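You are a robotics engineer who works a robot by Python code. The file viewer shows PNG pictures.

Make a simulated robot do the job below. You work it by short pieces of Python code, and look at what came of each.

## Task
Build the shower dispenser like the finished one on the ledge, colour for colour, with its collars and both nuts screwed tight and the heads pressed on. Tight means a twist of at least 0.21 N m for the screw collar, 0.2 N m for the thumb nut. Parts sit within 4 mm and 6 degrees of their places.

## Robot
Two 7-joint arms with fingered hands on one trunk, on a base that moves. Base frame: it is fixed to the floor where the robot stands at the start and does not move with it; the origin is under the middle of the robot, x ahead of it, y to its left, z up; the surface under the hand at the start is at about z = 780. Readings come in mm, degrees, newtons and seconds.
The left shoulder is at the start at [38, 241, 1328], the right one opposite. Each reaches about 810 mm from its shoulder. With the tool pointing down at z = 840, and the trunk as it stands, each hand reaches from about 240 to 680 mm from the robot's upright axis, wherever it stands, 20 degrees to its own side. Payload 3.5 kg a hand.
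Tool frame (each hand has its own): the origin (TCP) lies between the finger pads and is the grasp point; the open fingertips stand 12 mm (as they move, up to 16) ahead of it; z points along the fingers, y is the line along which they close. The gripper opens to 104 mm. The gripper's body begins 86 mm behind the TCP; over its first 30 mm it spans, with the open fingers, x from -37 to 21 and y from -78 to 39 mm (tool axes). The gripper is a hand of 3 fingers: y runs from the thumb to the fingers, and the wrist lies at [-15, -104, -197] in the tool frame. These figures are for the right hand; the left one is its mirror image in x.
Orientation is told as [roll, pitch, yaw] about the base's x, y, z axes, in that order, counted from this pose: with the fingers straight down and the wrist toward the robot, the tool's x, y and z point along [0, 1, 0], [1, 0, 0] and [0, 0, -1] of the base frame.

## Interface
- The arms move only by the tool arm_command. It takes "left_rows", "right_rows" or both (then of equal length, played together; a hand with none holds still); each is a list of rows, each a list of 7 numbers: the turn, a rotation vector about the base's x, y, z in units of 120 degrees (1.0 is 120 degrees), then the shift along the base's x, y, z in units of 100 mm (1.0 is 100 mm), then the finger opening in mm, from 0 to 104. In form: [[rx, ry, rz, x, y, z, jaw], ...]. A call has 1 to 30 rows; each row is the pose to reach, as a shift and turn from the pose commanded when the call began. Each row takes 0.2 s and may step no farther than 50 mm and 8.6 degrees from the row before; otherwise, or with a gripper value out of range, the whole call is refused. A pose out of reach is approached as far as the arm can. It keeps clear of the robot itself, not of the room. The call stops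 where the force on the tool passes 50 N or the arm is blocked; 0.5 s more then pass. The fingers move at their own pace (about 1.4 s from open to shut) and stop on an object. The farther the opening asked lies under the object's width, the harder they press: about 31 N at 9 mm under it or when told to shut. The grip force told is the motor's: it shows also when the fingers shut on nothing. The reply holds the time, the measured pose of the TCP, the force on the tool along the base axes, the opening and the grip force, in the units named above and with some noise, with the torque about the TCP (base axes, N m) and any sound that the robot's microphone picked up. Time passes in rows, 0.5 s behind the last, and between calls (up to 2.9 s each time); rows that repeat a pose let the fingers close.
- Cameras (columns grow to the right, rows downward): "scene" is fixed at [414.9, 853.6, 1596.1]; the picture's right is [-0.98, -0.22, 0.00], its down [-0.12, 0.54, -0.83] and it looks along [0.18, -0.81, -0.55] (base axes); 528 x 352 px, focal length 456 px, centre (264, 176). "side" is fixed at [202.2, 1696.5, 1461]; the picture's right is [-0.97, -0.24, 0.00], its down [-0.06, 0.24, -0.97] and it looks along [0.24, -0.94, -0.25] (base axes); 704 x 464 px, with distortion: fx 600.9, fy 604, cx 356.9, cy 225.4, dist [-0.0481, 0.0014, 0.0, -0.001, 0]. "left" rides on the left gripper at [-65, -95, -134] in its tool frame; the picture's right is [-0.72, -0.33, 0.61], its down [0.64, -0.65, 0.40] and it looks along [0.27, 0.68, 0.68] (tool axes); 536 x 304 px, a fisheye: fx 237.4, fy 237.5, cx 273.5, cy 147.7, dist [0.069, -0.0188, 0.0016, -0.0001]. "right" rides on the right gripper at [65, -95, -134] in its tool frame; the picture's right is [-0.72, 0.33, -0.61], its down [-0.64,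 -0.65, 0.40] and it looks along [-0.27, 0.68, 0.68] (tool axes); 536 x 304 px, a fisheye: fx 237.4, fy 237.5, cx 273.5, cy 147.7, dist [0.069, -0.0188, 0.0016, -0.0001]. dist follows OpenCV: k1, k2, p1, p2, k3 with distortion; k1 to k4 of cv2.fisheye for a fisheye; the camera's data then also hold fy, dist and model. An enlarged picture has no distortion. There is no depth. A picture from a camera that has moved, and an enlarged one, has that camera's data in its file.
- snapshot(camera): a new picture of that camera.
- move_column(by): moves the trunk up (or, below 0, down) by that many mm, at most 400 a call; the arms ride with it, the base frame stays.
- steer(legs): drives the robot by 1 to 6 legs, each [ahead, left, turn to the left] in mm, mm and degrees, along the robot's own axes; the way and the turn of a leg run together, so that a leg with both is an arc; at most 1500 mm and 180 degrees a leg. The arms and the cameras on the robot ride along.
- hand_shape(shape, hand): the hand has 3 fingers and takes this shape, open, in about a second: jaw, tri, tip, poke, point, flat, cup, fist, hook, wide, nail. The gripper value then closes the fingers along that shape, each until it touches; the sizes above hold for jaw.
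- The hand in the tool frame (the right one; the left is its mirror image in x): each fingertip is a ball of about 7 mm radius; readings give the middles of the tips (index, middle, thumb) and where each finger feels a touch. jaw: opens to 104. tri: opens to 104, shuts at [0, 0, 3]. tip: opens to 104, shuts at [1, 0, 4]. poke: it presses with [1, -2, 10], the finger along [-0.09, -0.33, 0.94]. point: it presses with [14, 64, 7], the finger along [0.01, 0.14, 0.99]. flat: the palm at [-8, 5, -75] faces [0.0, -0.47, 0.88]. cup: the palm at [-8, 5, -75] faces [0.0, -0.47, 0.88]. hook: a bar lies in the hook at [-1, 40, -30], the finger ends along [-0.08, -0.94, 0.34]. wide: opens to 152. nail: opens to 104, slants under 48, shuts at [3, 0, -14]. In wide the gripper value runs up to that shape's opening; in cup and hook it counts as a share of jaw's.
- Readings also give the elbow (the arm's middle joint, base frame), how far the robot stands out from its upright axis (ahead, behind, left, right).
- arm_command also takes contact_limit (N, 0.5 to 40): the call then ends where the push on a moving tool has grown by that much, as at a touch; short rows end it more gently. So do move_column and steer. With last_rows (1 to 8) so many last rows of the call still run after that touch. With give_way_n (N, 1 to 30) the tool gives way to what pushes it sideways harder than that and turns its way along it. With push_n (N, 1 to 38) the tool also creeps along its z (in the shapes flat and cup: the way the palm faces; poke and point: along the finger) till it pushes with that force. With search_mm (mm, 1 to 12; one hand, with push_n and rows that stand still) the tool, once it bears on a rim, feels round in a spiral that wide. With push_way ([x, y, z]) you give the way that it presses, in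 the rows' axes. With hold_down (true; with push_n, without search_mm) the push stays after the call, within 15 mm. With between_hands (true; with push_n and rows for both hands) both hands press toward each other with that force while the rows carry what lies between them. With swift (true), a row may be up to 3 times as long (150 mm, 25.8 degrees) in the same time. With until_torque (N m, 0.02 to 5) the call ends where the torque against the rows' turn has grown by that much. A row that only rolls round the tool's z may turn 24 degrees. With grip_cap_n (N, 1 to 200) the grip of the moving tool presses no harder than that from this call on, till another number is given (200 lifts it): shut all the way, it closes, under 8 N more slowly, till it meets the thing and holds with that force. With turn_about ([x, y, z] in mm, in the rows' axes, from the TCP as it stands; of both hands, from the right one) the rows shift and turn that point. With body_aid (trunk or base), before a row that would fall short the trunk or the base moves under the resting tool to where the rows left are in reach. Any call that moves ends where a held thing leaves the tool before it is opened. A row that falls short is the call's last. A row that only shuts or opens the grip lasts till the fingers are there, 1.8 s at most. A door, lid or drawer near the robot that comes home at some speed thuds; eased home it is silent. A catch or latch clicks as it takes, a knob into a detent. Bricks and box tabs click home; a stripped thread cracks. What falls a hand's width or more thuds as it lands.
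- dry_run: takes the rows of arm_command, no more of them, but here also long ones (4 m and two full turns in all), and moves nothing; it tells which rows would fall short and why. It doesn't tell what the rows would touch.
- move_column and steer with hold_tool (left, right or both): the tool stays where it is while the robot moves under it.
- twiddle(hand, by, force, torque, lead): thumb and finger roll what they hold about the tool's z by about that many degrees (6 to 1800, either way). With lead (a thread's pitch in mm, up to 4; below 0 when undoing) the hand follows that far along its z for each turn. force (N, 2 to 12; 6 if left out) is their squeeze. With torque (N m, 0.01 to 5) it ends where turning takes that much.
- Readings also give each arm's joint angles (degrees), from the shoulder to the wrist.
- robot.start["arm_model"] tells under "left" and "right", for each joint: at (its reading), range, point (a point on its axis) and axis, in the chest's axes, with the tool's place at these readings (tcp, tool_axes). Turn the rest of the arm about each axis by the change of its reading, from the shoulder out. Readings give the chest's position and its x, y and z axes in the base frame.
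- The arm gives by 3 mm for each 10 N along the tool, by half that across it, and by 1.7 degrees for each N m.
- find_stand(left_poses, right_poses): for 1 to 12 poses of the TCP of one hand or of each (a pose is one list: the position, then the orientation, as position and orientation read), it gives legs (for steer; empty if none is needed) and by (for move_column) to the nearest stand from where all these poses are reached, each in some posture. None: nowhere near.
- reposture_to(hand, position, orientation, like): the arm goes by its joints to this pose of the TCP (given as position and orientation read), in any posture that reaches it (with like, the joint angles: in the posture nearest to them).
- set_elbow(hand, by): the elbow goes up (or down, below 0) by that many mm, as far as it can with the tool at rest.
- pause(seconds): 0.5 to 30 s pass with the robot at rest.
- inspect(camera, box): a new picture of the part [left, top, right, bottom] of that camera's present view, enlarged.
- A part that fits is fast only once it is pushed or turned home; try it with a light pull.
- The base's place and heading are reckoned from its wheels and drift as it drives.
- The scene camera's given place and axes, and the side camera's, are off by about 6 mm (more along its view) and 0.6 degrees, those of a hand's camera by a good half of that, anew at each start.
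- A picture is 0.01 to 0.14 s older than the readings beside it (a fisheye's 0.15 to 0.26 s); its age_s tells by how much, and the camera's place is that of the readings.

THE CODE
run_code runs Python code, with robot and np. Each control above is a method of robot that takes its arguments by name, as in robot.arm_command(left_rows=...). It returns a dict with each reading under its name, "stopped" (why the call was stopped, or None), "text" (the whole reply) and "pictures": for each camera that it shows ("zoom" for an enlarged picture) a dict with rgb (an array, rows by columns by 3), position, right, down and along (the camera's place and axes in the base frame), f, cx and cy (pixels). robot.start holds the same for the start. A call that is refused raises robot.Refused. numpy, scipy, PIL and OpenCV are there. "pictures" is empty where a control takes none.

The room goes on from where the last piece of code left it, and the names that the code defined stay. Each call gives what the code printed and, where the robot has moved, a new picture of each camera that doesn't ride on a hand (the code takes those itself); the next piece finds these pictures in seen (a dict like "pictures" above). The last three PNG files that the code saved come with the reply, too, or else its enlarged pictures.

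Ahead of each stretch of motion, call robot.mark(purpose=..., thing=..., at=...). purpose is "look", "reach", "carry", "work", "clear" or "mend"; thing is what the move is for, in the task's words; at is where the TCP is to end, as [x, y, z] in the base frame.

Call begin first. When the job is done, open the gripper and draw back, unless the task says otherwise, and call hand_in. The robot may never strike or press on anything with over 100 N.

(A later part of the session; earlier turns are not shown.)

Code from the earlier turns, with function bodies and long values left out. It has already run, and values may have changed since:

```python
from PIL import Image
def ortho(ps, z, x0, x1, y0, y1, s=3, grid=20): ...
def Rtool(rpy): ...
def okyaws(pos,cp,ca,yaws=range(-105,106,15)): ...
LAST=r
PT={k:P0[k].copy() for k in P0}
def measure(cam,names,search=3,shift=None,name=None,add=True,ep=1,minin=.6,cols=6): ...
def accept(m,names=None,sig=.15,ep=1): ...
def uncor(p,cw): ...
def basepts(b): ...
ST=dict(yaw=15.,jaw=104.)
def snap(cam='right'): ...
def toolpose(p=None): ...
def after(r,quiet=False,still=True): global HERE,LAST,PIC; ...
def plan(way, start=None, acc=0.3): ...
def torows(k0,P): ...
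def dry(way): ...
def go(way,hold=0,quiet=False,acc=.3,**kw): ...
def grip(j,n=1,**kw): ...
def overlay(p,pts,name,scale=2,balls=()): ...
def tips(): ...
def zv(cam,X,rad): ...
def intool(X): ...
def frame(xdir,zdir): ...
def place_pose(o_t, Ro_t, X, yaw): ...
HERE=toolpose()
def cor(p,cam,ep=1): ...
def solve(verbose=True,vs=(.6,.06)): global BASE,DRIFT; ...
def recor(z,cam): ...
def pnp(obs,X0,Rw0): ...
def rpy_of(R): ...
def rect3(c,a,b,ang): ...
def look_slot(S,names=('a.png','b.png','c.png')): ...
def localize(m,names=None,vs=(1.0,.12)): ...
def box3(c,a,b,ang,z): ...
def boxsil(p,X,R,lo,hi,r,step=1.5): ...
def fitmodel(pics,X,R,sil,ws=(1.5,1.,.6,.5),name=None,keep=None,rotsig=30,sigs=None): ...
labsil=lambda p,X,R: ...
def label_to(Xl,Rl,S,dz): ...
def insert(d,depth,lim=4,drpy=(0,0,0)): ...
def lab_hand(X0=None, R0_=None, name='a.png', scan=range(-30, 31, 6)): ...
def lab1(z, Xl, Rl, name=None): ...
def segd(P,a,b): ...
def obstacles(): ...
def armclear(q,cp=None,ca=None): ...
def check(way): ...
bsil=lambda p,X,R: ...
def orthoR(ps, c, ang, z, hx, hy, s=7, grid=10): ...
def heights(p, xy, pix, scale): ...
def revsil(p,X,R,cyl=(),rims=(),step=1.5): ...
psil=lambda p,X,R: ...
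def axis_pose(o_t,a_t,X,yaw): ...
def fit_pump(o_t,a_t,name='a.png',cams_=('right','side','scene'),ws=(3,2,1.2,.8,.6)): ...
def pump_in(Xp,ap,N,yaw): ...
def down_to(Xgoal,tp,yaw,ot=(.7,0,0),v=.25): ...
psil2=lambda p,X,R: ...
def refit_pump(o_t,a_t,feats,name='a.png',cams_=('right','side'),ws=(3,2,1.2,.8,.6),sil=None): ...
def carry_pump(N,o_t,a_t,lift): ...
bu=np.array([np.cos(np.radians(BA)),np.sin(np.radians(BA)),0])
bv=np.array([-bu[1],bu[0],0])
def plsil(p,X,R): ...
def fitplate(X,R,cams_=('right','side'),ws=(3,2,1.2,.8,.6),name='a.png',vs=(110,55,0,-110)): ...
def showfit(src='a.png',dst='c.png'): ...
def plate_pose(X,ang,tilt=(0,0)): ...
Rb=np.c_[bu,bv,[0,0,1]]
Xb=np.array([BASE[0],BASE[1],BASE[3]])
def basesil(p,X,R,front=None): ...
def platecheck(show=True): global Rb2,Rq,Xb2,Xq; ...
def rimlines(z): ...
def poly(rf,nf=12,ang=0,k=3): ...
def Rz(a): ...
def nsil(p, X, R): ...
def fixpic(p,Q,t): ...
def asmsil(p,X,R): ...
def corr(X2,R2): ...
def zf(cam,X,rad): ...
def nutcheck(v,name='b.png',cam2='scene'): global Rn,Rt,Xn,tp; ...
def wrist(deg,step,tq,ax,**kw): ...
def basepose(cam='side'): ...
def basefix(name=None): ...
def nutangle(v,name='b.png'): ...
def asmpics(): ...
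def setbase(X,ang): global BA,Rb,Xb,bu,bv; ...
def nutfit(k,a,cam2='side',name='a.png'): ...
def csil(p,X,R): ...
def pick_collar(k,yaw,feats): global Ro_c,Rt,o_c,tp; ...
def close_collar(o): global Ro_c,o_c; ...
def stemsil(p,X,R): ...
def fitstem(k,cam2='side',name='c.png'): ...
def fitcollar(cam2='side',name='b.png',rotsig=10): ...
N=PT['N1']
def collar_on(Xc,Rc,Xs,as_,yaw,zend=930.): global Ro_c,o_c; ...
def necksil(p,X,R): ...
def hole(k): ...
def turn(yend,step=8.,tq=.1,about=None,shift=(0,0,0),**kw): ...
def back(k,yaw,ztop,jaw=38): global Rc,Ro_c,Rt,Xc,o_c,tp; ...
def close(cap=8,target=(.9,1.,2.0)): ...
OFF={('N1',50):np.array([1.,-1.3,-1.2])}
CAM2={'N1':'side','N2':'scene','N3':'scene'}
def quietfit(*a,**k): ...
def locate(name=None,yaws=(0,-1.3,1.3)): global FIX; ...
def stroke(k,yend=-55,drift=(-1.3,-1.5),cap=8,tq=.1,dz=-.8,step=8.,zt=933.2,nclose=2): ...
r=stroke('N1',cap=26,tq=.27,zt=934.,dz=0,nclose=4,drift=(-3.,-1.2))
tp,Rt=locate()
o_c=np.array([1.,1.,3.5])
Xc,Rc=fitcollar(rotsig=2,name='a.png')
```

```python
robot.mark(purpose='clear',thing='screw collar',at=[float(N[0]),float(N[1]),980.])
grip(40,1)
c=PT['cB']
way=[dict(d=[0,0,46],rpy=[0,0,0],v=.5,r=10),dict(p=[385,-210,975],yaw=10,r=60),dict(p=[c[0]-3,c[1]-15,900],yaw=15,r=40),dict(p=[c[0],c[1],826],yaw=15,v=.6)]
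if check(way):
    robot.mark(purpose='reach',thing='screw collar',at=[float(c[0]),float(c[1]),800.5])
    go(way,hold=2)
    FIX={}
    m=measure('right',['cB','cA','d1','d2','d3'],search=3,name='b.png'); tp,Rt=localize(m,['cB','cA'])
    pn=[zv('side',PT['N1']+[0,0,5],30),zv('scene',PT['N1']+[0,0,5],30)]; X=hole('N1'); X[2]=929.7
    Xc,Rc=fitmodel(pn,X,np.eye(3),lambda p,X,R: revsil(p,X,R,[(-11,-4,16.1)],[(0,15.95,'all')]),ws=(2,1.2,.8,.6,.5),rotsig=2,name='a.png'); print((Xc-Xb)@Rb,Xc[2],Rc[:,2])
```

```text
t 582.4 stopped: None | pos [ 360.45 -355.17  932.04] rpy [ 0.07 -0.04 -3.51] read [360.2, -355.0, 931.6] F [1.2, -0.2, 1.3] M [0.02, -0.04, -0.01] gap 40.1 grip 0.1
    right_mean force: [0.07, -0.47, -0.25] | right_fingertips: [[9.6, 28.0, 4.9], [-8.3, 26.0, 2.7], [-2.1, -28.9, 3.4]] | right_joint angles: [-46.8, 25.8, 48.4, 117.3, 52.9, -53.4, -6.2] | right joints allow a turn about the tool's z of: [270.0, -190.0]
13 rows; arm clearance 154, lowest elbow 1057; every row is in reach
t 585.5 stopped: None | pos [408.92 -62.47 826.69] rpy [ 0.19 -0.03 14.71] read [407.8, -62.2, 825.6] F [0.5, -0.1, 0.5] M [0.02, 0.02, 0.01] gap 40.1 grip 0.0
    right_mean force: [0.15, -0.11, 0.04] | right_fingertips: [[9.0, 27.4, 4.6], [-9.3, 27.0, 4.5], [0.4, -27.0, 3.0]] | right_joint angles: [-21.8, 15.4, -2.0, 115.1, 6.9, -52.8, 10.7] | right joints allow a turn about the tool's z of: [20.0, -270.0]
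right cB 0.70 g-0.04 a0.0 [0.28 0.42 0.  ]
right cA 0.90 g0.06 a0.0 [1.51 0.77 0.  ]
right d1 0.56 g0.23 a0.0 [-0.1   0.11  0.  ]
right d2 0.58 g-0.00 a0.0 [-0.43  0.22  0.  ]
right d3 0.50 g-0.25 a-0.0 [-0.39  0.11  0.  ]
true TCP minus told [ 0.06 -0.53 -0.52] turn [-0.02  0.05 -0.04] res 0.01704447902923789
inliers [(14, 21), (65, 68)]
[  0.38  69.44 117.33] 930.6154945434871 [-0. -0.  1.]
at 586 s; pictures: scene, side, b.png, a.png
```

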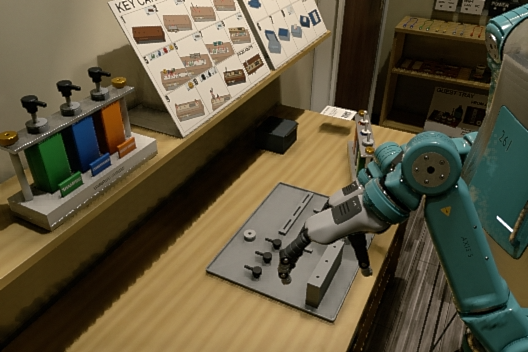

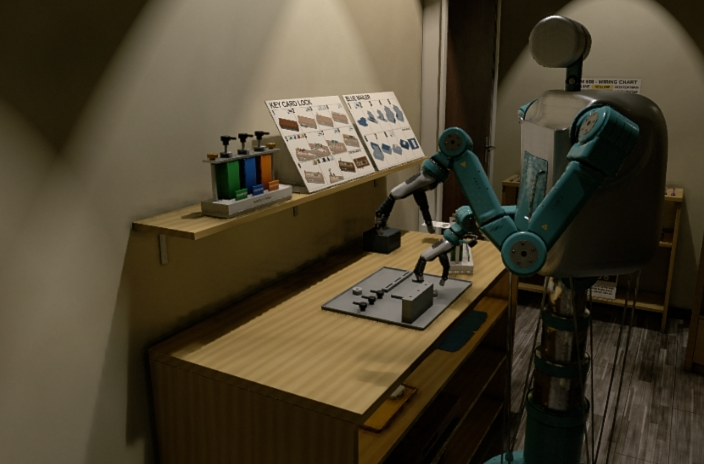

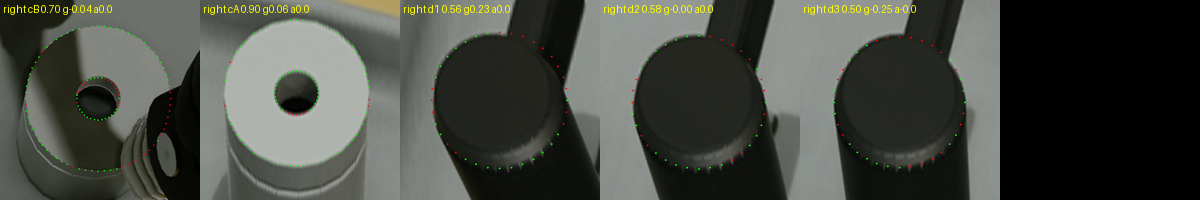

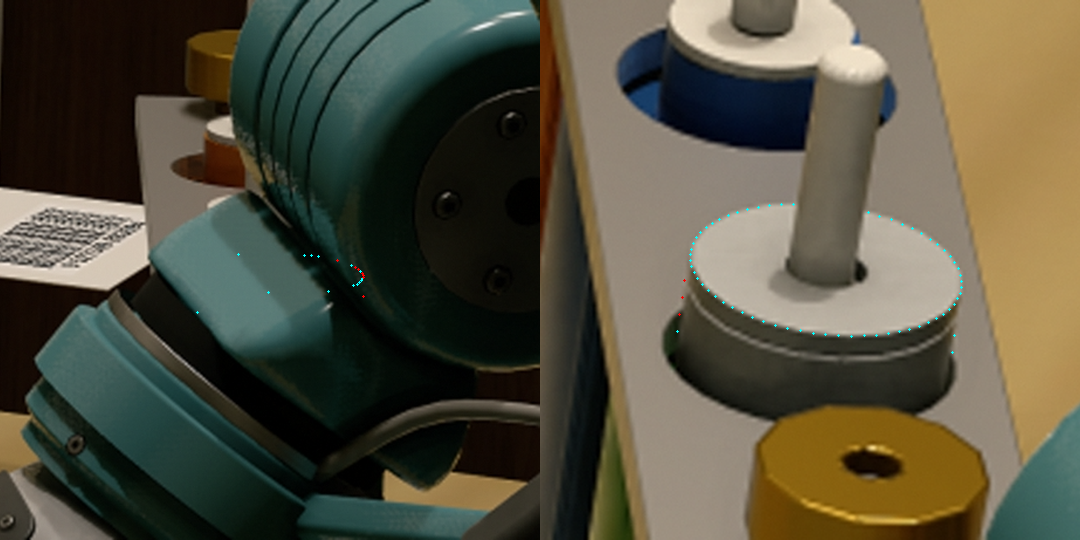

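```python
o=pick_collar('cB',15,None)
close_collar(o*np.array([1,1,1])-[0,0,.6])
N=PT['N2']; robot.mark(purpose='carry',thing='screw collar',at=[float(N[0]),float(N[1]),936.])
p=np.array([N[0],N[1],981.])-Rtool([0,0,72])@o_c
way=[dict(d=[0,0,40],v=.4,r=15),dict(p=[400,-215,985],yaw=35,r=50),dict(p=[p[0]+6,p[1]+25,997],yaw=72,v=.8,r=18),dict(p=p,v=.3)]
if check(way): go(way,hold=2,acc=.25)
def asmpics():
    v0=(HERE[0]-Xb)@bv
    qs=[[0,v0,100],[0,v0+60,100],[0,v0-60,100],[0,v0+120,100],[-25,v0+20,25],[-30,v0-50,15],[-25,v0+80,20]]
    ps=[zv('right',Xb+Rb@np.array(q,float),46) for q in qs if abs(q[1])<150]
    return [p for p in ps if p is not None]
tp,Rt=locate(); Xs,as_=fitstem('N2','scene'); Xc,Rc=fitcollar('scene')
```

```text
inliers [(108, 122)]
collar in tool [0.32 1.22 3.61] [-0.8  -0.33 -1.17]
t 588.5 stopped: None | pos [407.73 -63.86 799.11] rpy [-0.29  0.16 15.23] read [407.8, -64.3, 799.3] F [0.3, 1.2, 0.6] M [0.03, 0.01, 0.02] gap 23.6 grip 5.9
    right_mean force: [-0.07, 0.02, 0.29] | right_fingertips: [[8.6, 19.0, 3.7], [-9.4, 17.3, 4.2], [-0.2, -21.7, 3.4]] | right_touch: [[6.4, 15.4, 4.1], [-6.5, 13.4, 4.0], [-0.1, -16.7, 2.0]] | right_joint angles: [-21.2, 15.0, -2.9, 109.2, 6.3, -47.5, 9.9] | right joints allow a turn about the tool's z of: [20.0, -270.0]
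inliers [(104, 118)]
collar in tool [ 1.24 -0.46  0.59] axis [0.01 0.02 1.  ]
15 rows; arm clearance 153, lowest elbow 1055; every row is in reach
t 592.2 stopped: None | pos [ 368.22 -418.5   982.99] rpy [-0.01 -0.26 71.74] read [369.2, -417.8, 982.6] F [0.7, -0.5, -0.1] M [0.0, 0.03, 0.0] gap 24.8 grip 7.6
    right_mean force: [0.12, 0.2, -0.49] | right_fingertips: [[8.8, 17.5, 4.3], [-9.4, 17.3, 4.2], [-0.2, -21.7, 3.4]] | right_touch: [[5.8, 13.9, 3.8], [-6.6, 11.9, 4.0], [0.1, -16.2, 3.7]] | right_joint angles: [-41.8, 57.6, 49.8, 74.1, 105.4, -89.0, -98.0] | right joints allow a turn about the tool's z of: [170.0, -100.0]
locate [695 803] true TCP minus told [-0.79  0.4   0.1 ] turn [ 0.45 -0.17 -0.02]
inliers [(52, 77), (64, 81)]
flange [  1.05   1.31 113.89] stem top [  1.49   1.74 145.88]
inliers [(96, 108), (59, 81)]
collar top [ -2.75   1.56 168.33] z 981.62 axis [-0.03  0.01  1.  ] in tool [ 0.72 -0.57  1.45]
at 592 s; pictures: scene, side, a.png, c.png, b.png
```

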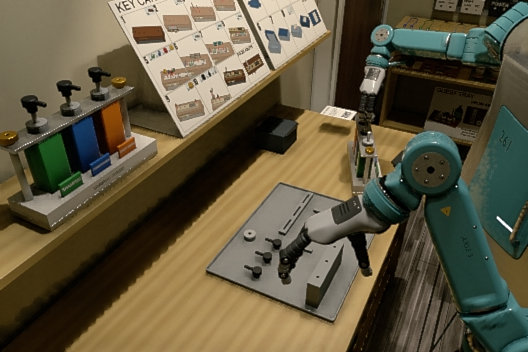

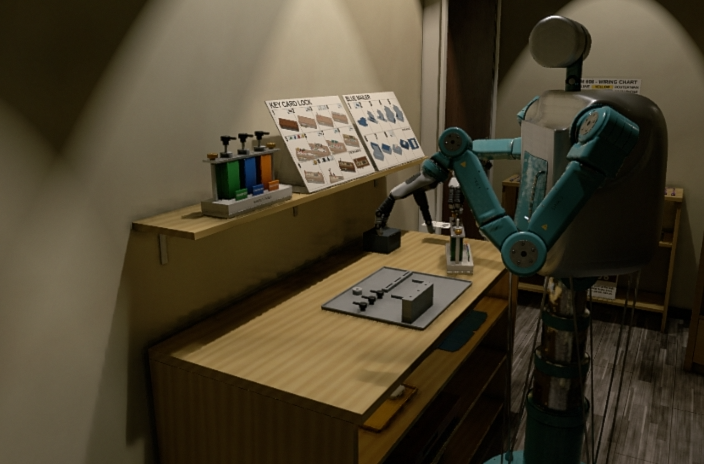

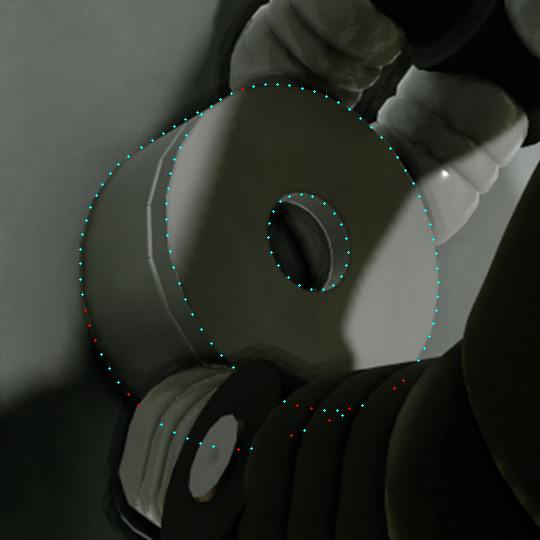

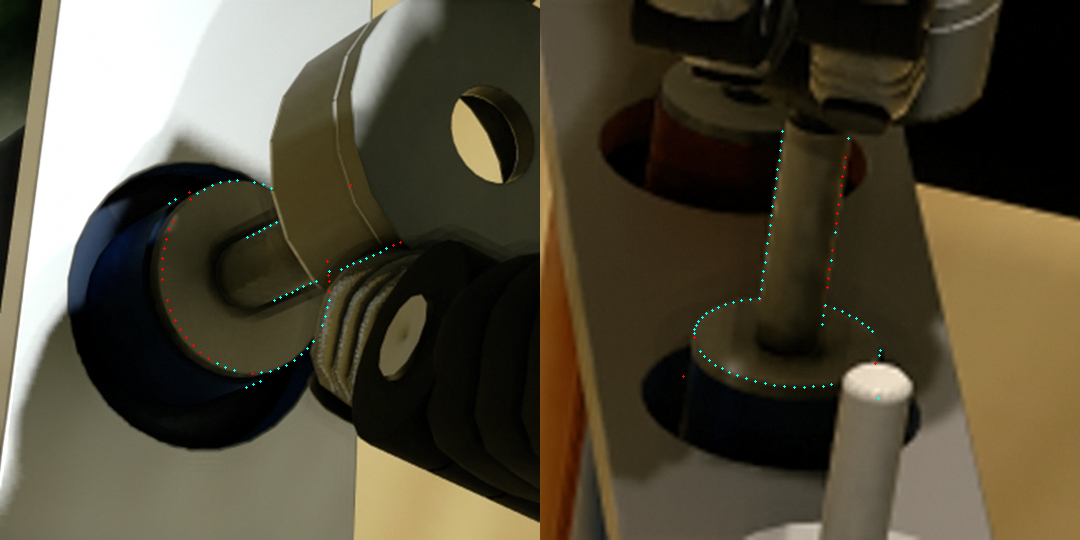

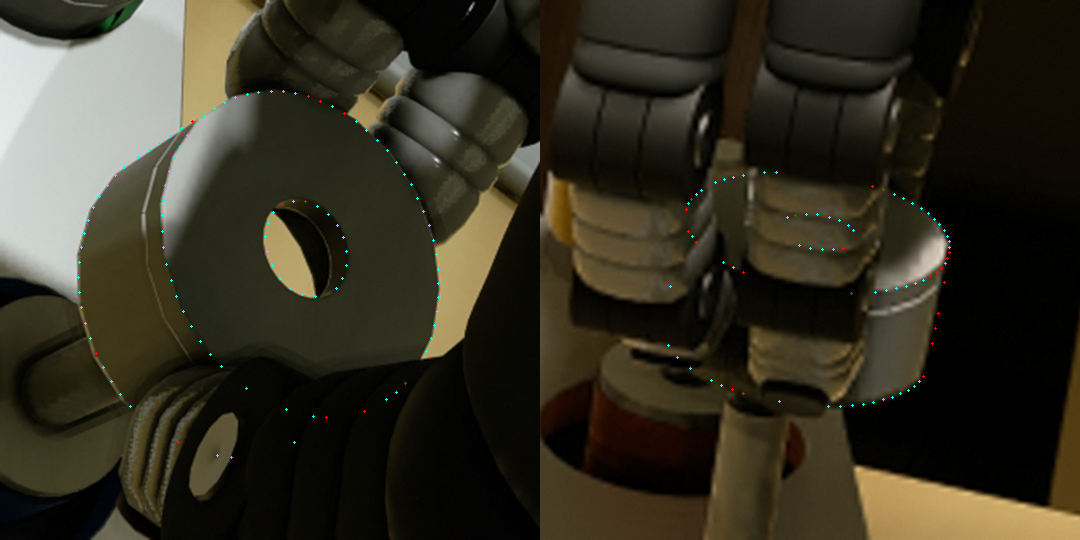

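```python
as_=np.array([0,0,1.]); Xs=Xb+Rb@np.array([1.15,1.4,113.4])
P=collar_on(Xc,Rc,Xs,as_,72)
tp,Rt=locate(); Xc,Rc=fitcollar('scene'); Xs2,as2=fitstem('N2','scene')
```

```text
locate [699 765] true TCP minus told [-0.35 -0.12 -0.9 ] turn [1.76 0.28 0.34]
inliers [(98, 109), (65, 84)]
collar top [  1.15   0.05 153.03] z 966.32 axis [-0.01 -0.01  1.  ] in tool [ 1.32 -1.38  0.24]
inliers [(52, 60), (56, 62)]
flange [  1.14   1.35 111.98] stem top [  1.93   1.25 143.97]
at 593 s; pictures: scene, side, b.png, c.png
```

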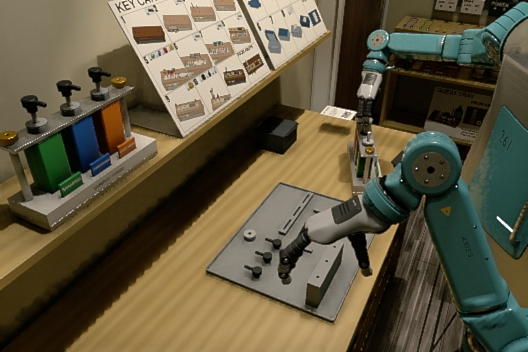

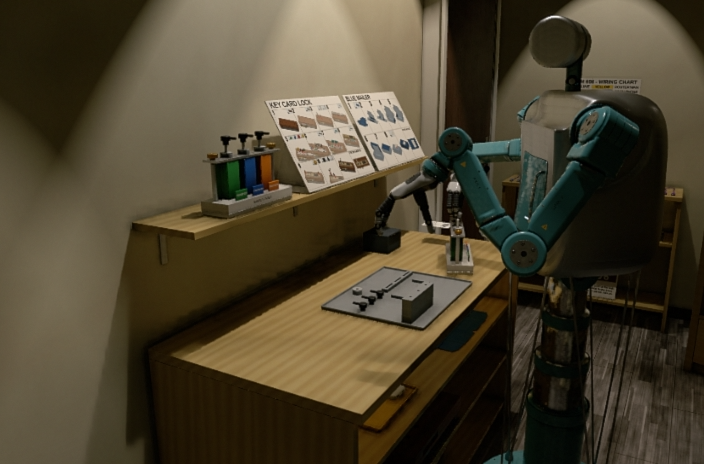

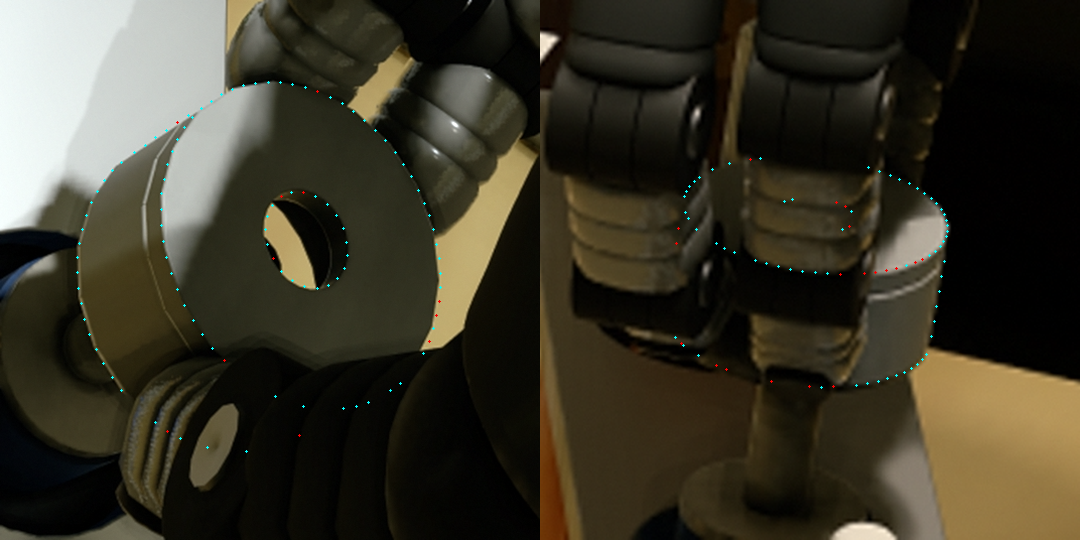

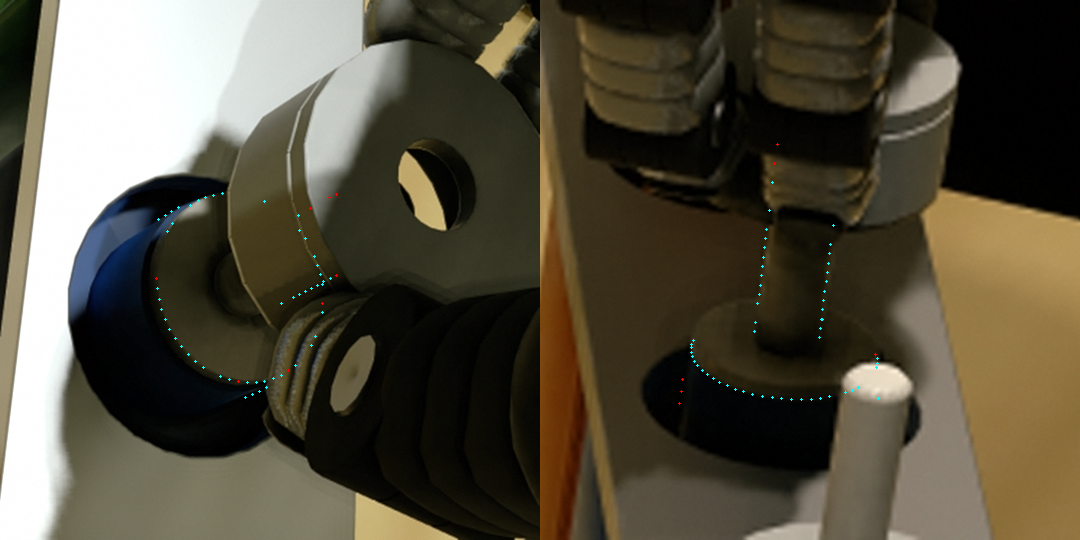

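```python
o_c=(Xc-tp)@Rt; Ro_c=Rt.T@Rc
p=HERE[0]+.1*bu+.9*bv
go([dict(p=p+[0,0,-3],v=.05),dict(p=p+[0,0,-34],v=.09)],contact_limit=2.5)
tp,Rt=locate(); Xc,Rc=fitcollar('scene'); print('bottom',(Xc-15.3*Rc[:,2]-Xb)@Rb)
```

```text
t 595.5 stopped: stopped in row 9 (right hand): the force on the tool changed by as much as was asked; the commanded pose now lies on the row's line, as far along as the tool got | pos [ 374.9  -417.33  941.12] rpy [ 1.4  -0.01 71.73] read [374.7, -416.1, 940.4] F [0.2, -0.3, 1.5] M [-0.02, 0.0, 0.03] gap 24.4 grip 8.2
    right_fingertips: [[8.8, 17.5, 4.3], [-9.0, 16.4, 2.8], [-0.2, -21.7, 3.4]] | right_touch: [[6.0, 13.8, 4.4], [-7.4, 11.6, 3.5], [-0.7, -15.2, 3.3]] | right_joint angles: [-34.1, 58.6, 38.6, 66.7, 104.8, -86.0, -102.1] | right joints allow a turn about the tool's z of: [320.0, -90.0] | stopped in row 9 (right hand): the force on the tool changed by as much as was asked; the commanded pose now lies on the row's line, as far along as the tool got
locate [673 741] true TCP minus told [-1.43  0.3   0.2 ] turn [ 1.38 -0.07  0.4 ]
inliers [(90, 102), (64, 76)]
collar top [  3.25   1.9  127.3 ] z 940.59 axis [0.02 0.01 1.  ] in tool [ 0.83 -0.58  0.74]
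bottom [  2.93   1.78 112.  ]
at 595 s; pictures: scene, side, b.png
```

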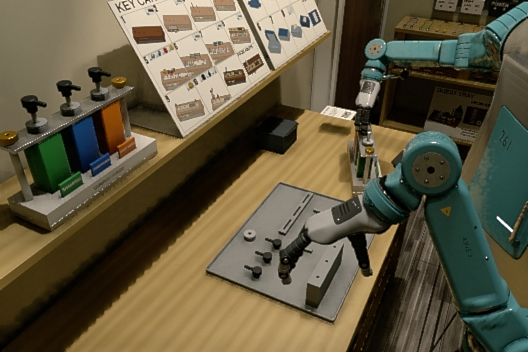

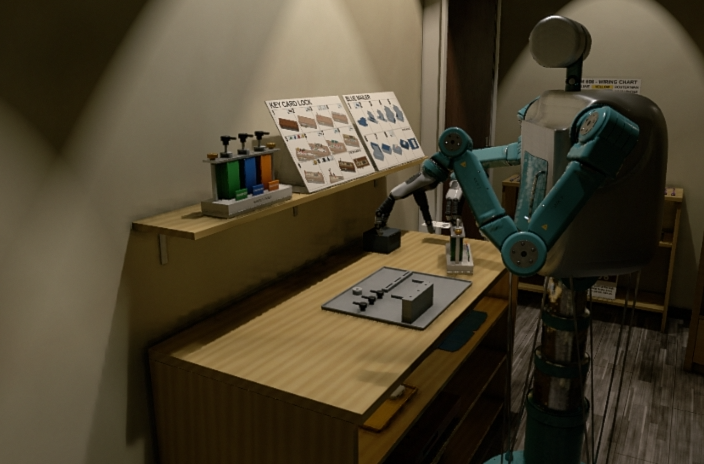

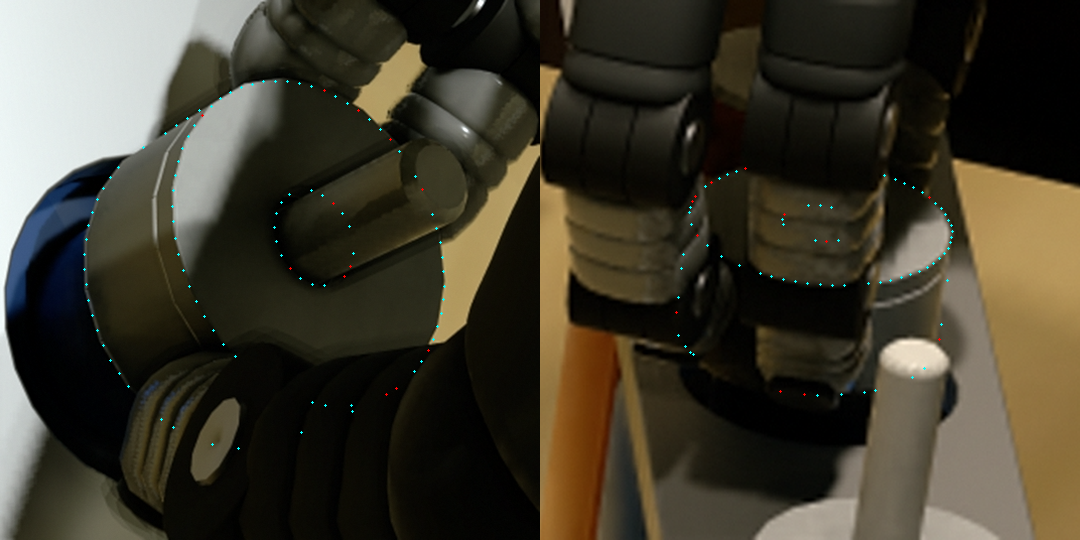

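```python
o_c=(Xc-tp)@Rt; Ro_c=Rt.T@Rc
d=-1.9*bu-.6*bv+[0,0,1.2]; w=np.cross(Rc[:,2],[0,0,1])*.7*57.3/120
r=robot.arm_command(right_rows=[[*w,*(d/100),0]]*2); after(r,quiet=True)
tp,Rt=locate(); Xc,Rc=fitcollar('scene'); print('bottom',(Xc-15.3*Rc[:,2]-Xb)@Rb)
o_c=(Xc-tp)@Rt; Ro_c=Rt.T@Rc; e=Xb+Rb@np.array([.9,1.1,112])-(Xc-15.3*Rc[:,2]); e[2]=0; e*=.8*(np.linalg.norm(e)>.5); print(e)
r=robot.arm_command(right_rows=[[0,0,0,*(e/100),0]]*8,push_n=2.5); after(r)
tp,Rt=locate(); Xc,Rc=fitcollar('scene'); print('bottom',(Xc-15.3*Rc[:,2]-Xb)@Rb)
```

```text
locate [646 697] true TCP minus told [-0.39  1.1  -0.4 ] turn [1.69 0.12 0.56]
inliers [(90, 95), (60, 70)]
collar top [  0.7    0.72 127.68] z 940.97 axis [-0.01  0.    1.  ] in tool [ 1.31 -1.14  0.2 ]
bottom [  0.78   0.7  112.38]
[0. 0. 0.]
t 598.2 stopped: None | pos [ 372.78 -419.01  935.96] rpy [ 0.84 -0.39 71.78] read [372.4, -418.4, 936.6] F [-0.3, -0.5, 3.7] M [0.02, 0.0, 0.03] gap 23.5 grip 8.4
    right_mean force: [-0.09, -0.14, 0.8] | right_fingertips: [[8.8, 17.5, 4.3], [-8.0, 17.4, 3.5], [0.2, -22.6, 3.3]] | right_touch: [[6.3, 14.0, 4.7], [-5.9, 12.2, 4.3], [0.3, -16.3, 3.5]] | right_joint angles: [-33.6, 58.1, 38.1, 65.8, 104.6, -85.8, -103.5] | right joints allow a turn about the tool's z of: [330.0, -90.0]
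locate [657 704] true TCP minus told [-1.12  1.23 -0.27] turn [0.38 0.04 0.02]
inliers [(86, 94), (46, 62)]
collar top [  1.2    0.84 121.93] z 935.22 axis [ 0.02 -0.    1.  ] in tool [ 0.75 -1.14  0.46]
bottom [  0.96   0.91 106.64]
at 598 s; pictures: scene, side, b.png
```

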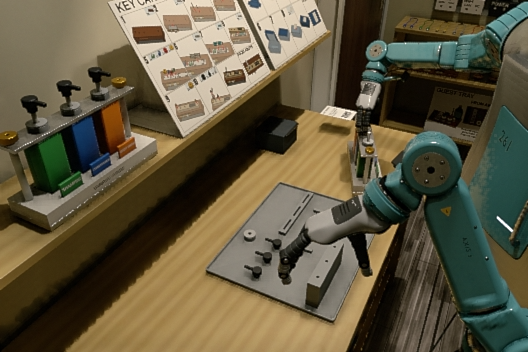

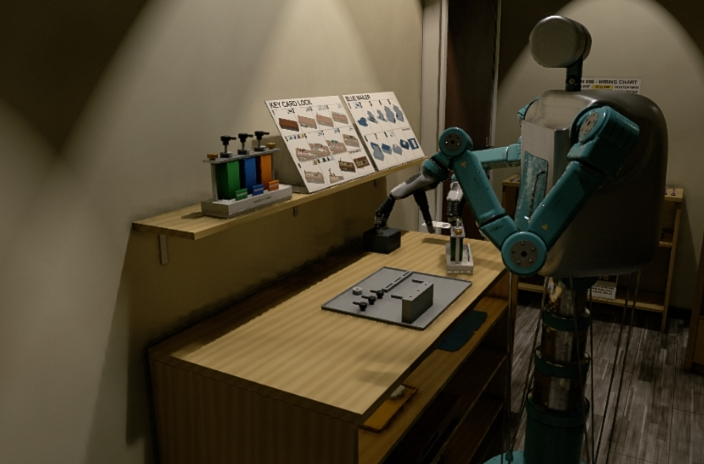

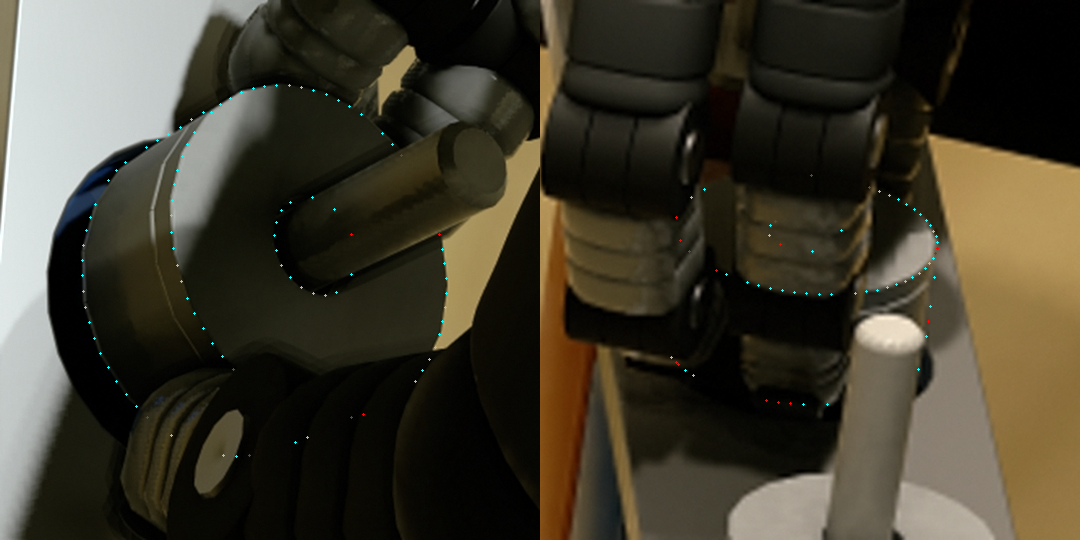

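```python
robot.mark(purpose='work',thing='screw collar',at=[float(N[0]),float(N[1]),933.5])
if check([dict(d=[0,0,-1],yaw=-78)]):
    r=turn(-78,about=Xc-tp,shift=-2.0*bu-1.2*bv,push_n=1.5)
    o_c=(Xc-tp)@Rt; tp,Rt=locate(); Ro_c=Rt.T; Xc,Rc=fitcollar('scene',rotsig=2)
```

```text
22 rows; arm clearance 122, lowest elbow 1070; every row is in reach
turned 150 F [-0.2, -0.2, 2.4] Mz 0.01 z 933.4 grip 7.9 tips [[8.8, 17.5, 4.3], [-8.0, 17.4, 3.5], [-0.2, -22.0, 3.0]] None
locate [447 493] true TCP minus told [1.38 0.95 0.81] turn [0.02 0.55 0.27]
inliers [(78, 93), (46, 56)]
collar top [  1.02   0.12 120.07] z 933.36 axis [0.03 0.11 0.99] in tool [ 0.55 -0.78  1.84]
at 603 s; pictures: scene, side, b.png
```

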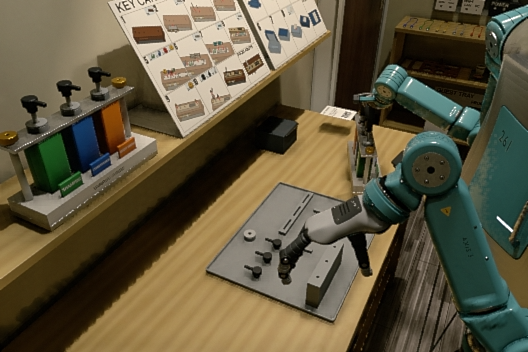

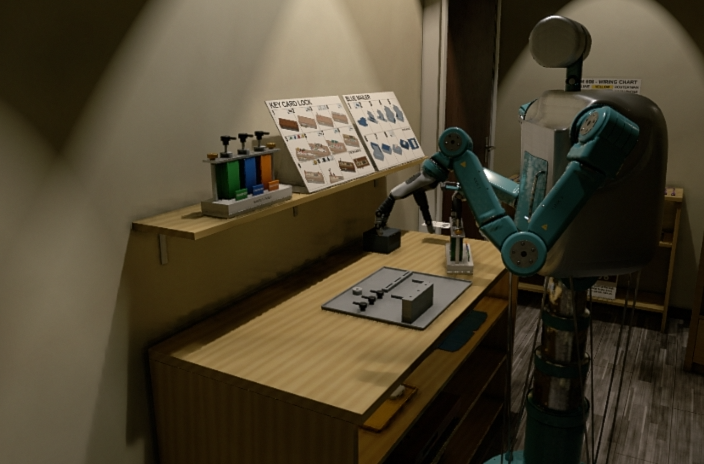

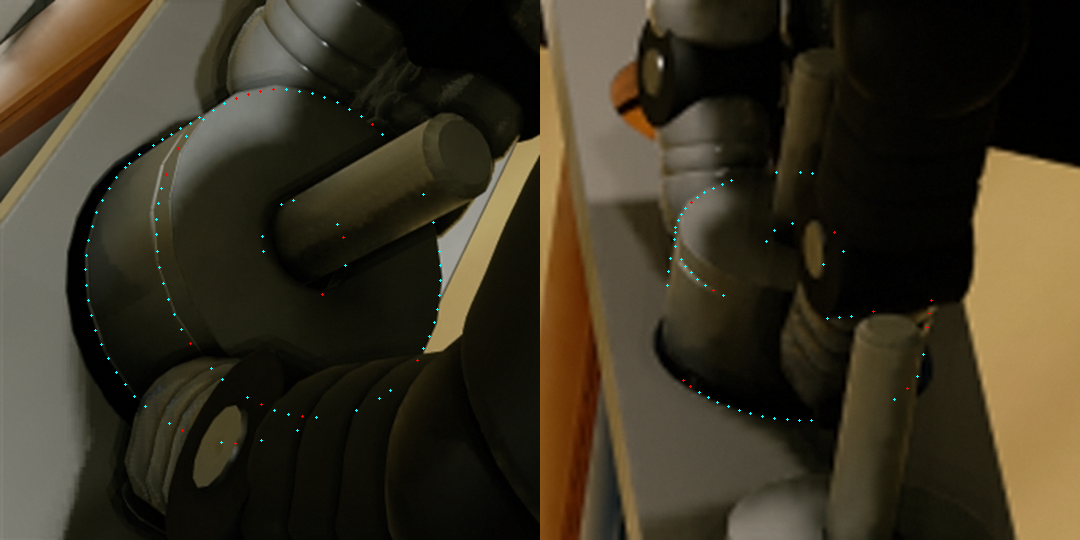

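```python
def back(k,yaw,ztop,jaw=38,ztcp=None):
    global tp,Rt,Xc,Rc,o_c,Ro_c
    H=hole(k); p=np.array([H[0],H[1],0])-Rtool([0,0,yaw])@np.array([.8,.3,0])+[0,0,ztcp or max(ztop+2,934.)]+OFF.get((k,yaw),0)
    k0,P=plan([dict(p=p,rpy=[0,0,yaw],jaw=jaw,v=1.)],acc=.6); P[:,6]=jaw
    r=robot.arm_command(right_rows=[[0,0,0,0,0,0,jaw]]+torows(k0,np.vstack([P,P[-1:]]))); ST['jaw']=jaw; ST['yaw']=yaw; after(r,quiet=True)
    if r['stopped']: print(r['stopped'])
    tp,Rt=locate(); OFF[(k,yaw)]=(OFF.get((k,yaw),HERE[0]-tp)+HERE[0]-tp)/2
    o_c=(np.array([H[0],H[1],ztop])-tp)@Rt; Ro_c=Rt.T
    X1=tp+Rt@o_c; pn=[zf('right',X1-[0,0,6],26),zv(CAM2[k],X1-[0,0,6],30)]
    Xc,Rc,v=quietfit(pn,X1,np.eye(3),lambda p,X,R: revsil(p,X,R,[(-11,-4,16.1)],[(0,15.95,'all'),(0,4.7,'all')]),ws=(1.5,1.,.8,.6,.5),rotsig=.3,name='b.png')
    o_c=(Xc-tp)@Rt; print('collar',v.sum(0),(Xc-Xb)@Rb,'z %.2f'%Xc[2],'in tool',o_c)
def stroke(k,yend=-55,drift=(-1.3,-1.5),cap=8,tq=.1,dz=-.8,step=8.,zt=933.2,nclose=2):
    H=hole(k); g=np.array([.8,.3,2.]); e=(H-(tp+Rt@g)); e[2]=0
    e*=min(1,2.5/max(np.linalg.norm(e),1e-6)); e*=(np.linalg.norm(e)>.8); e[2]=np.clip(max(zt,Xc[2]+2)-tp[2],-2,2)
    r=robot.arm_command(right_rows=[[0,0,0,*(e/100),0]]*nclose,grip_cap_n=cap); ST['jaw']=0.; after(r,quiet=True); print('closed F',r['right_force'],'Mz',r['right_moment'][2],'grip',r['right_gripper_force'],'corr',e,r.get('right_touch'))
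    if np.linalg.norm(r['right_force'])>6: print('side force'); r['stopped']='side force'; return r
    r=turn(yend,step=step,tq=tq,about=Rt@g,shift=drift[0]*bu+drift[1]*bv+[0,0,dz]); print(r.get('right_touch')); return r
OFF[('N2',80)]=np.array([.9,-1.,0.]); z=934.0
for i in range(3):
    back('N2',80,z)
    if i and z-Xc[2]<-.8: break
    r=stroke('N2',yend=-80,drift=(-2.,-1.2),dz=-1.0 if i<2 else -.3,zt=934.); z=Xc[2]-1.3
    if r['stopped']: break
```

```text
locate [631 681] true TCP minus told [0.31 1.92 0.87] turn [ 0.88 -0.35 -1.15]
collar [104 128] [ -0.52  -0.19 121.02] z 934.31 in tool [1.58 0.14 1.37]
closed F [0.1, -0.5, 1.2] Mz 0.03 grip 8.3 corr [0.   0.   0.61] [[7.0, 14.6, 3.4], [-5.0, 15.2, 4.1], [-1.6, -15.2, 3.0]]
turned 160 F [-0.2, -0.1, -1.3] Mz 0.01 z 935.1 grip 7.6 tips [[7.8, 20.1, 4.0], [-9.3, 19.0, 4.2], [0.9, -19.8, 1.0]] None
[[5.3, 15.8, 3.4], [-5.3, 13.7, 4.0], [-0.3, -14.5, 2.3]]
locate [626 704] true TCP minus told [ 0.89  0.89 -0.56] turn [ 0.19 -0.21 -1.22]
collar [106 127] [ -0.21   0.2  119.66] z 932.95 in tool [-0.04  0.74  2.42]
closed F [0.4, 0.4, 1.2] Mz -0.01 grip 6.3 corr [ 1.5   0.6  -0.42] [None, [-5.5, 13.2, 4.0], [2.2, -17.0, 3.7]]
turned 160 F [0.3, -0.3, 0.6] Mz 0.04 z 932.5 grip 7.2 tips [[9.7, 19.4, 3.9], [-7.2, 18.0, 3.8], [0.0, -21.3, 2.8]] None
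[[7.5, 14.7, 3.6], [-4.6, 13.6, 4.0], [1.7, -15.8, 3.1]]
locate [645 696] true TCP minus told [-2.2   2.07 -0.2 ] turn [ 0.81  0.01 -1.66]
collar [105 126] [ -0.4    0.39 118.08] z 931.37 in tool [-0.6   0.47  1.42]
closed F [0.5, 0.3, -0.2] Mz 0.02 grip 4.7 corr [2.21 0.03 1.22] [None, [-6.4, 12.1, 3.7], [0.3, -17.3, 2.9]]
turned 161 F [-2.1, -0.7, -0.6] Mz 0.04 z 933.1 grip 8.0 tips [[9.4, 18.8, 3.4], [-8.9, 17.4, 3.4], [-1.6, -20.9, 3.4]] None
[[7.5, 14.4, 3.7], [-5.1, 13.1, 2.5], [0.8, -15.9, 2.6]]
at 636 s; pictures: scene, side, b.png
```

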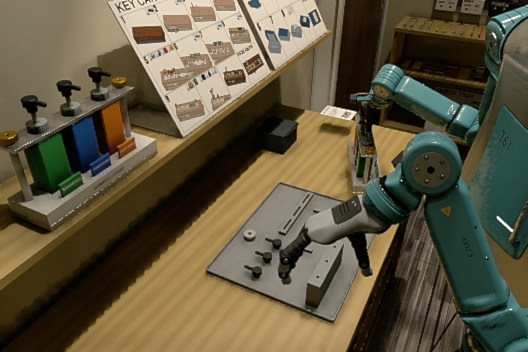

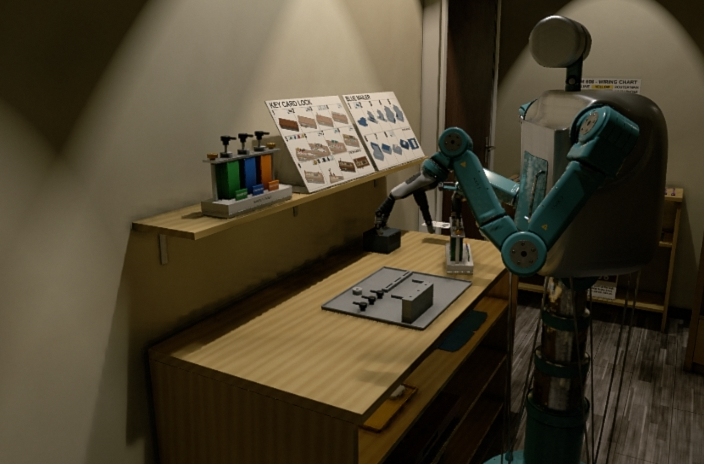

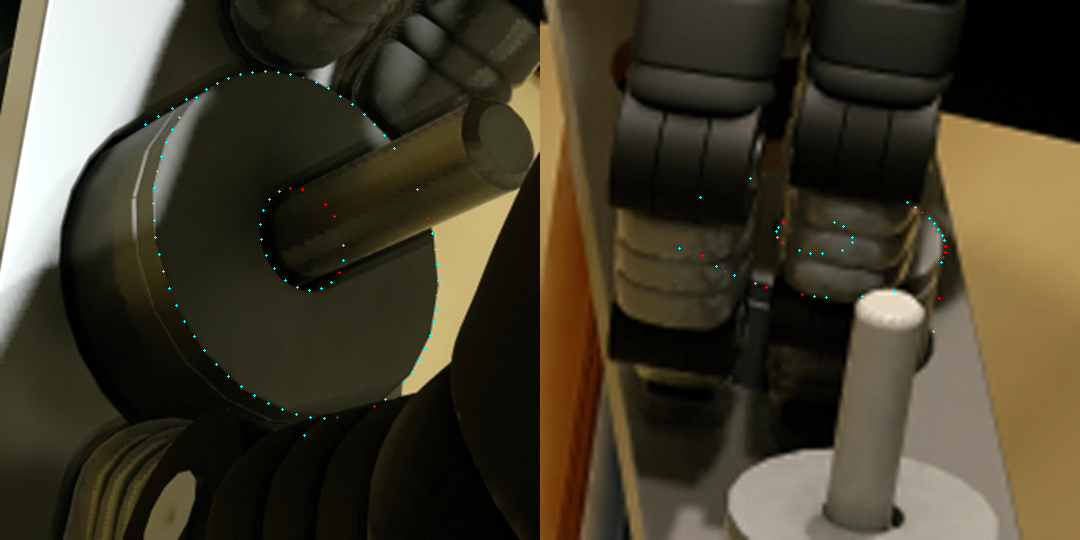

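```python
OFF[('N2',70)]=OFF[('N2',80)]
back('N2',70,930.2)
r=stroke('N2',yend=-80,drift=(-2.5,-1.2),dz=0,zt=934.,cap=26,tq=.27,nclose=4)
```

```text
locate [604 693] true TCP minus told [ 0.21  0.34 -0.32] turn [ 0.28 -0.23  0.06]
collar [121 137] [ -0.54  -0.36 117.1 ] z 930.39 in tool [ 0.13 -0.64  3.31]
closed F [-0.1, -0.5, -0.1] Mz 0.06 grip 24.0 corr [ 1.17 -0.19  0.3 ] [[8.0, 15.0, 4.0], [-5.5, 13.7, 4.9], [0.4, -14.9, 3.0]]
turned 119 F [-1.7, -1.9, 1.1] Mz 0.22 z 934.3 grip 25.9 tips [[10.3, 18.0, 3.7], [-9.0, 16.3, 2.4], [-2.8, -19.1, 2.5]] stopped in row 16 (right hand): the torque grew by the amount asked; the commanded pose is now the measured one
[[8.7, 15.5, 3.5], [-6.1, 12.2, 4.3], [-0.3, -15.0, 1.5]]
at 647 s; pictures: scene, side, b.png
```

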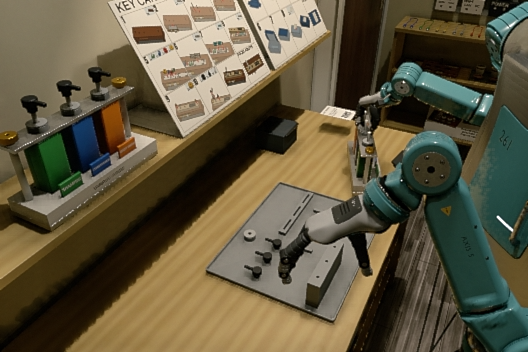

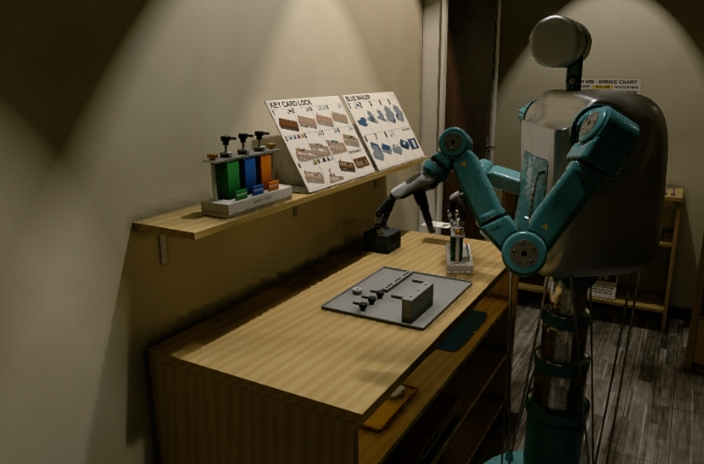

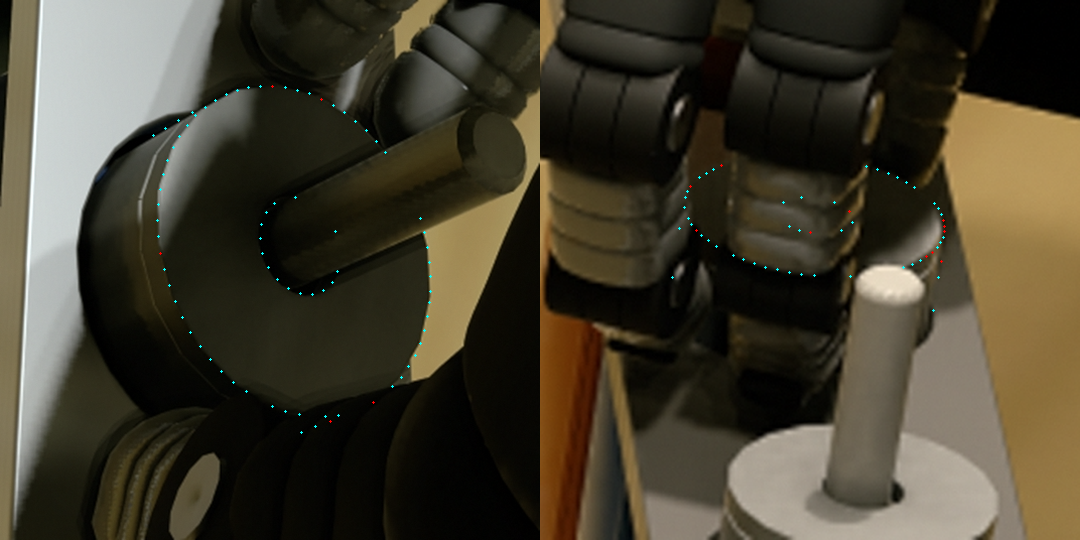

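```python
r=turn(HERE[1][2]-14,step=3.,tq=.07,about=HERE[2]@np.array([.8,.3,2.]),grip_cap_n=30); print(r['right_moment'],r['right_touch'])
```

```text
turned 1 F [-2.4, -0.7, -0.2] Mz 0.31 z 934.3 grip 29.9 tips [[8.7, 18.7, 3.7], [-8.5, 15.0, 2.1], [-2.5, -18.8, 2.7]] stopped in row 3 (right hand): the torque grew by the amount asked; the commanded pose is now the measured one
[-0.03, 0.0, 0.31] [[7.6, 14.7, 4.2], [-5.7, 12.0, 5.9], [-0.6, -15.1, 3.5]]
at 648 s; pictures: scene, side
```

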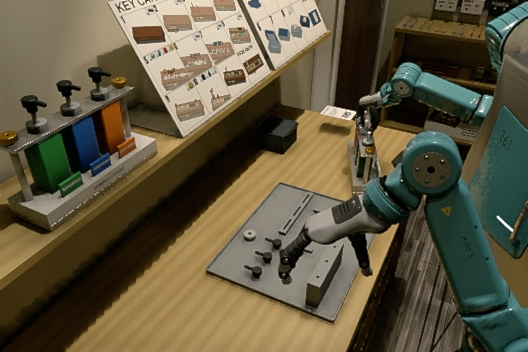

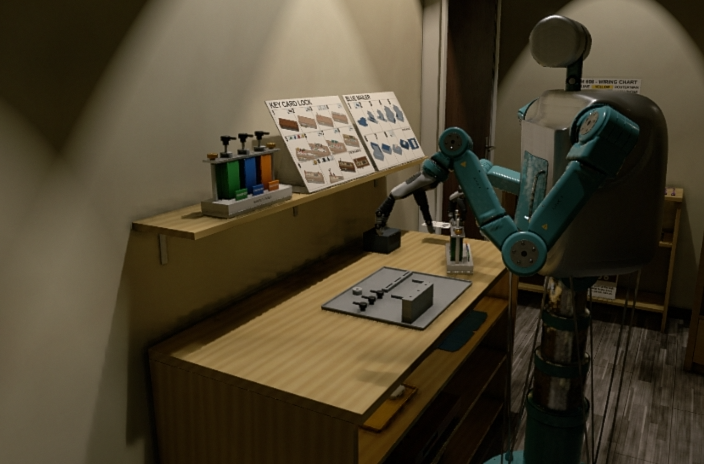

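```python
robot.mark(purpose='clear',thing='screw collar',at=[float(N[0]),float(N[1]),980.])
grip(40,1)
c=PT['cA']; pa=zv('scene',c-[20,-20,8],75); pb=zv('side',c-[20,-20,8],75)
I1=ortho([pa],790.8,540,700,-100,70,s=4); I2=ortho([pb],790.8,540,700,-100,70,s=4)
Image.fromarray(np.hstack([np.array(I1),np.array(I2)])).save('a.png')
for dz in (0,-25,-50,-75):
    cp=np.array(LAST['chest position'])+[0,0,dz]; ca=np.array(LAST['chest axes'])
    print(dz,[(k,okyaws([*PT[k][:2],z],cp,ca)) for k,z in (('cA',800),('d1',805),('d2',805),('d3',805),('N3',934),('N3',975),('N1',975))])
```

```text
t 649.4 stopped: None | pos [ 369.17 -422.4   933.71] rpy [ -0.13  -0.56 -50.15] read [368.8, -421.9, 934.3] F [-1.1, 0.3, -0.1] M [-0.01, 0.02, -0.03] gap 41.7 grip 0.1
    right_mean force: [-0.63, -0.32, -0.1] | right_fingertips: [[8.2, 26.7, 3.5], [-8.5, 27.1, 2.7], [-1.3, -28.3, 3.9]] | right_joint angles: [-29.6, 19.5, 49.3, 116.1, 15.9, -72.1, 35.5] | right joints allow a turn about the tool's z of: [210.0, -210.0]
0 [('cA', '....########...'), ('d1', '....#########..'), ('d2', '...###########.'), ('d3', '.##############'), ('N3', '#############..'), ('N3', '###############'), ('N1', '###############')]
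-25 [('cA', '...#########...'), ('d1', '...###########.'), ('d2', '..############.'), ('d3', '###############'), ('N3', '##############.'), ('N3', '###############'), ('N1', '###############')]
-50 [('cA', '..###########..'), ('d1', '...###########.'), ('d2', '.##############'), ('d3', '###############'), ('N3', '###############'), ('N3', '###############'), ('N1', '###############')]
-75 [('cA', '..###########..'), ('d1', '..#############'), ('d2', '.##############'), ('d3', '###############'), ('N3', '###############'), ('N3', '###############'), ('N1', '###############')]
at 649 s; pictures: scene, side, a.png
```

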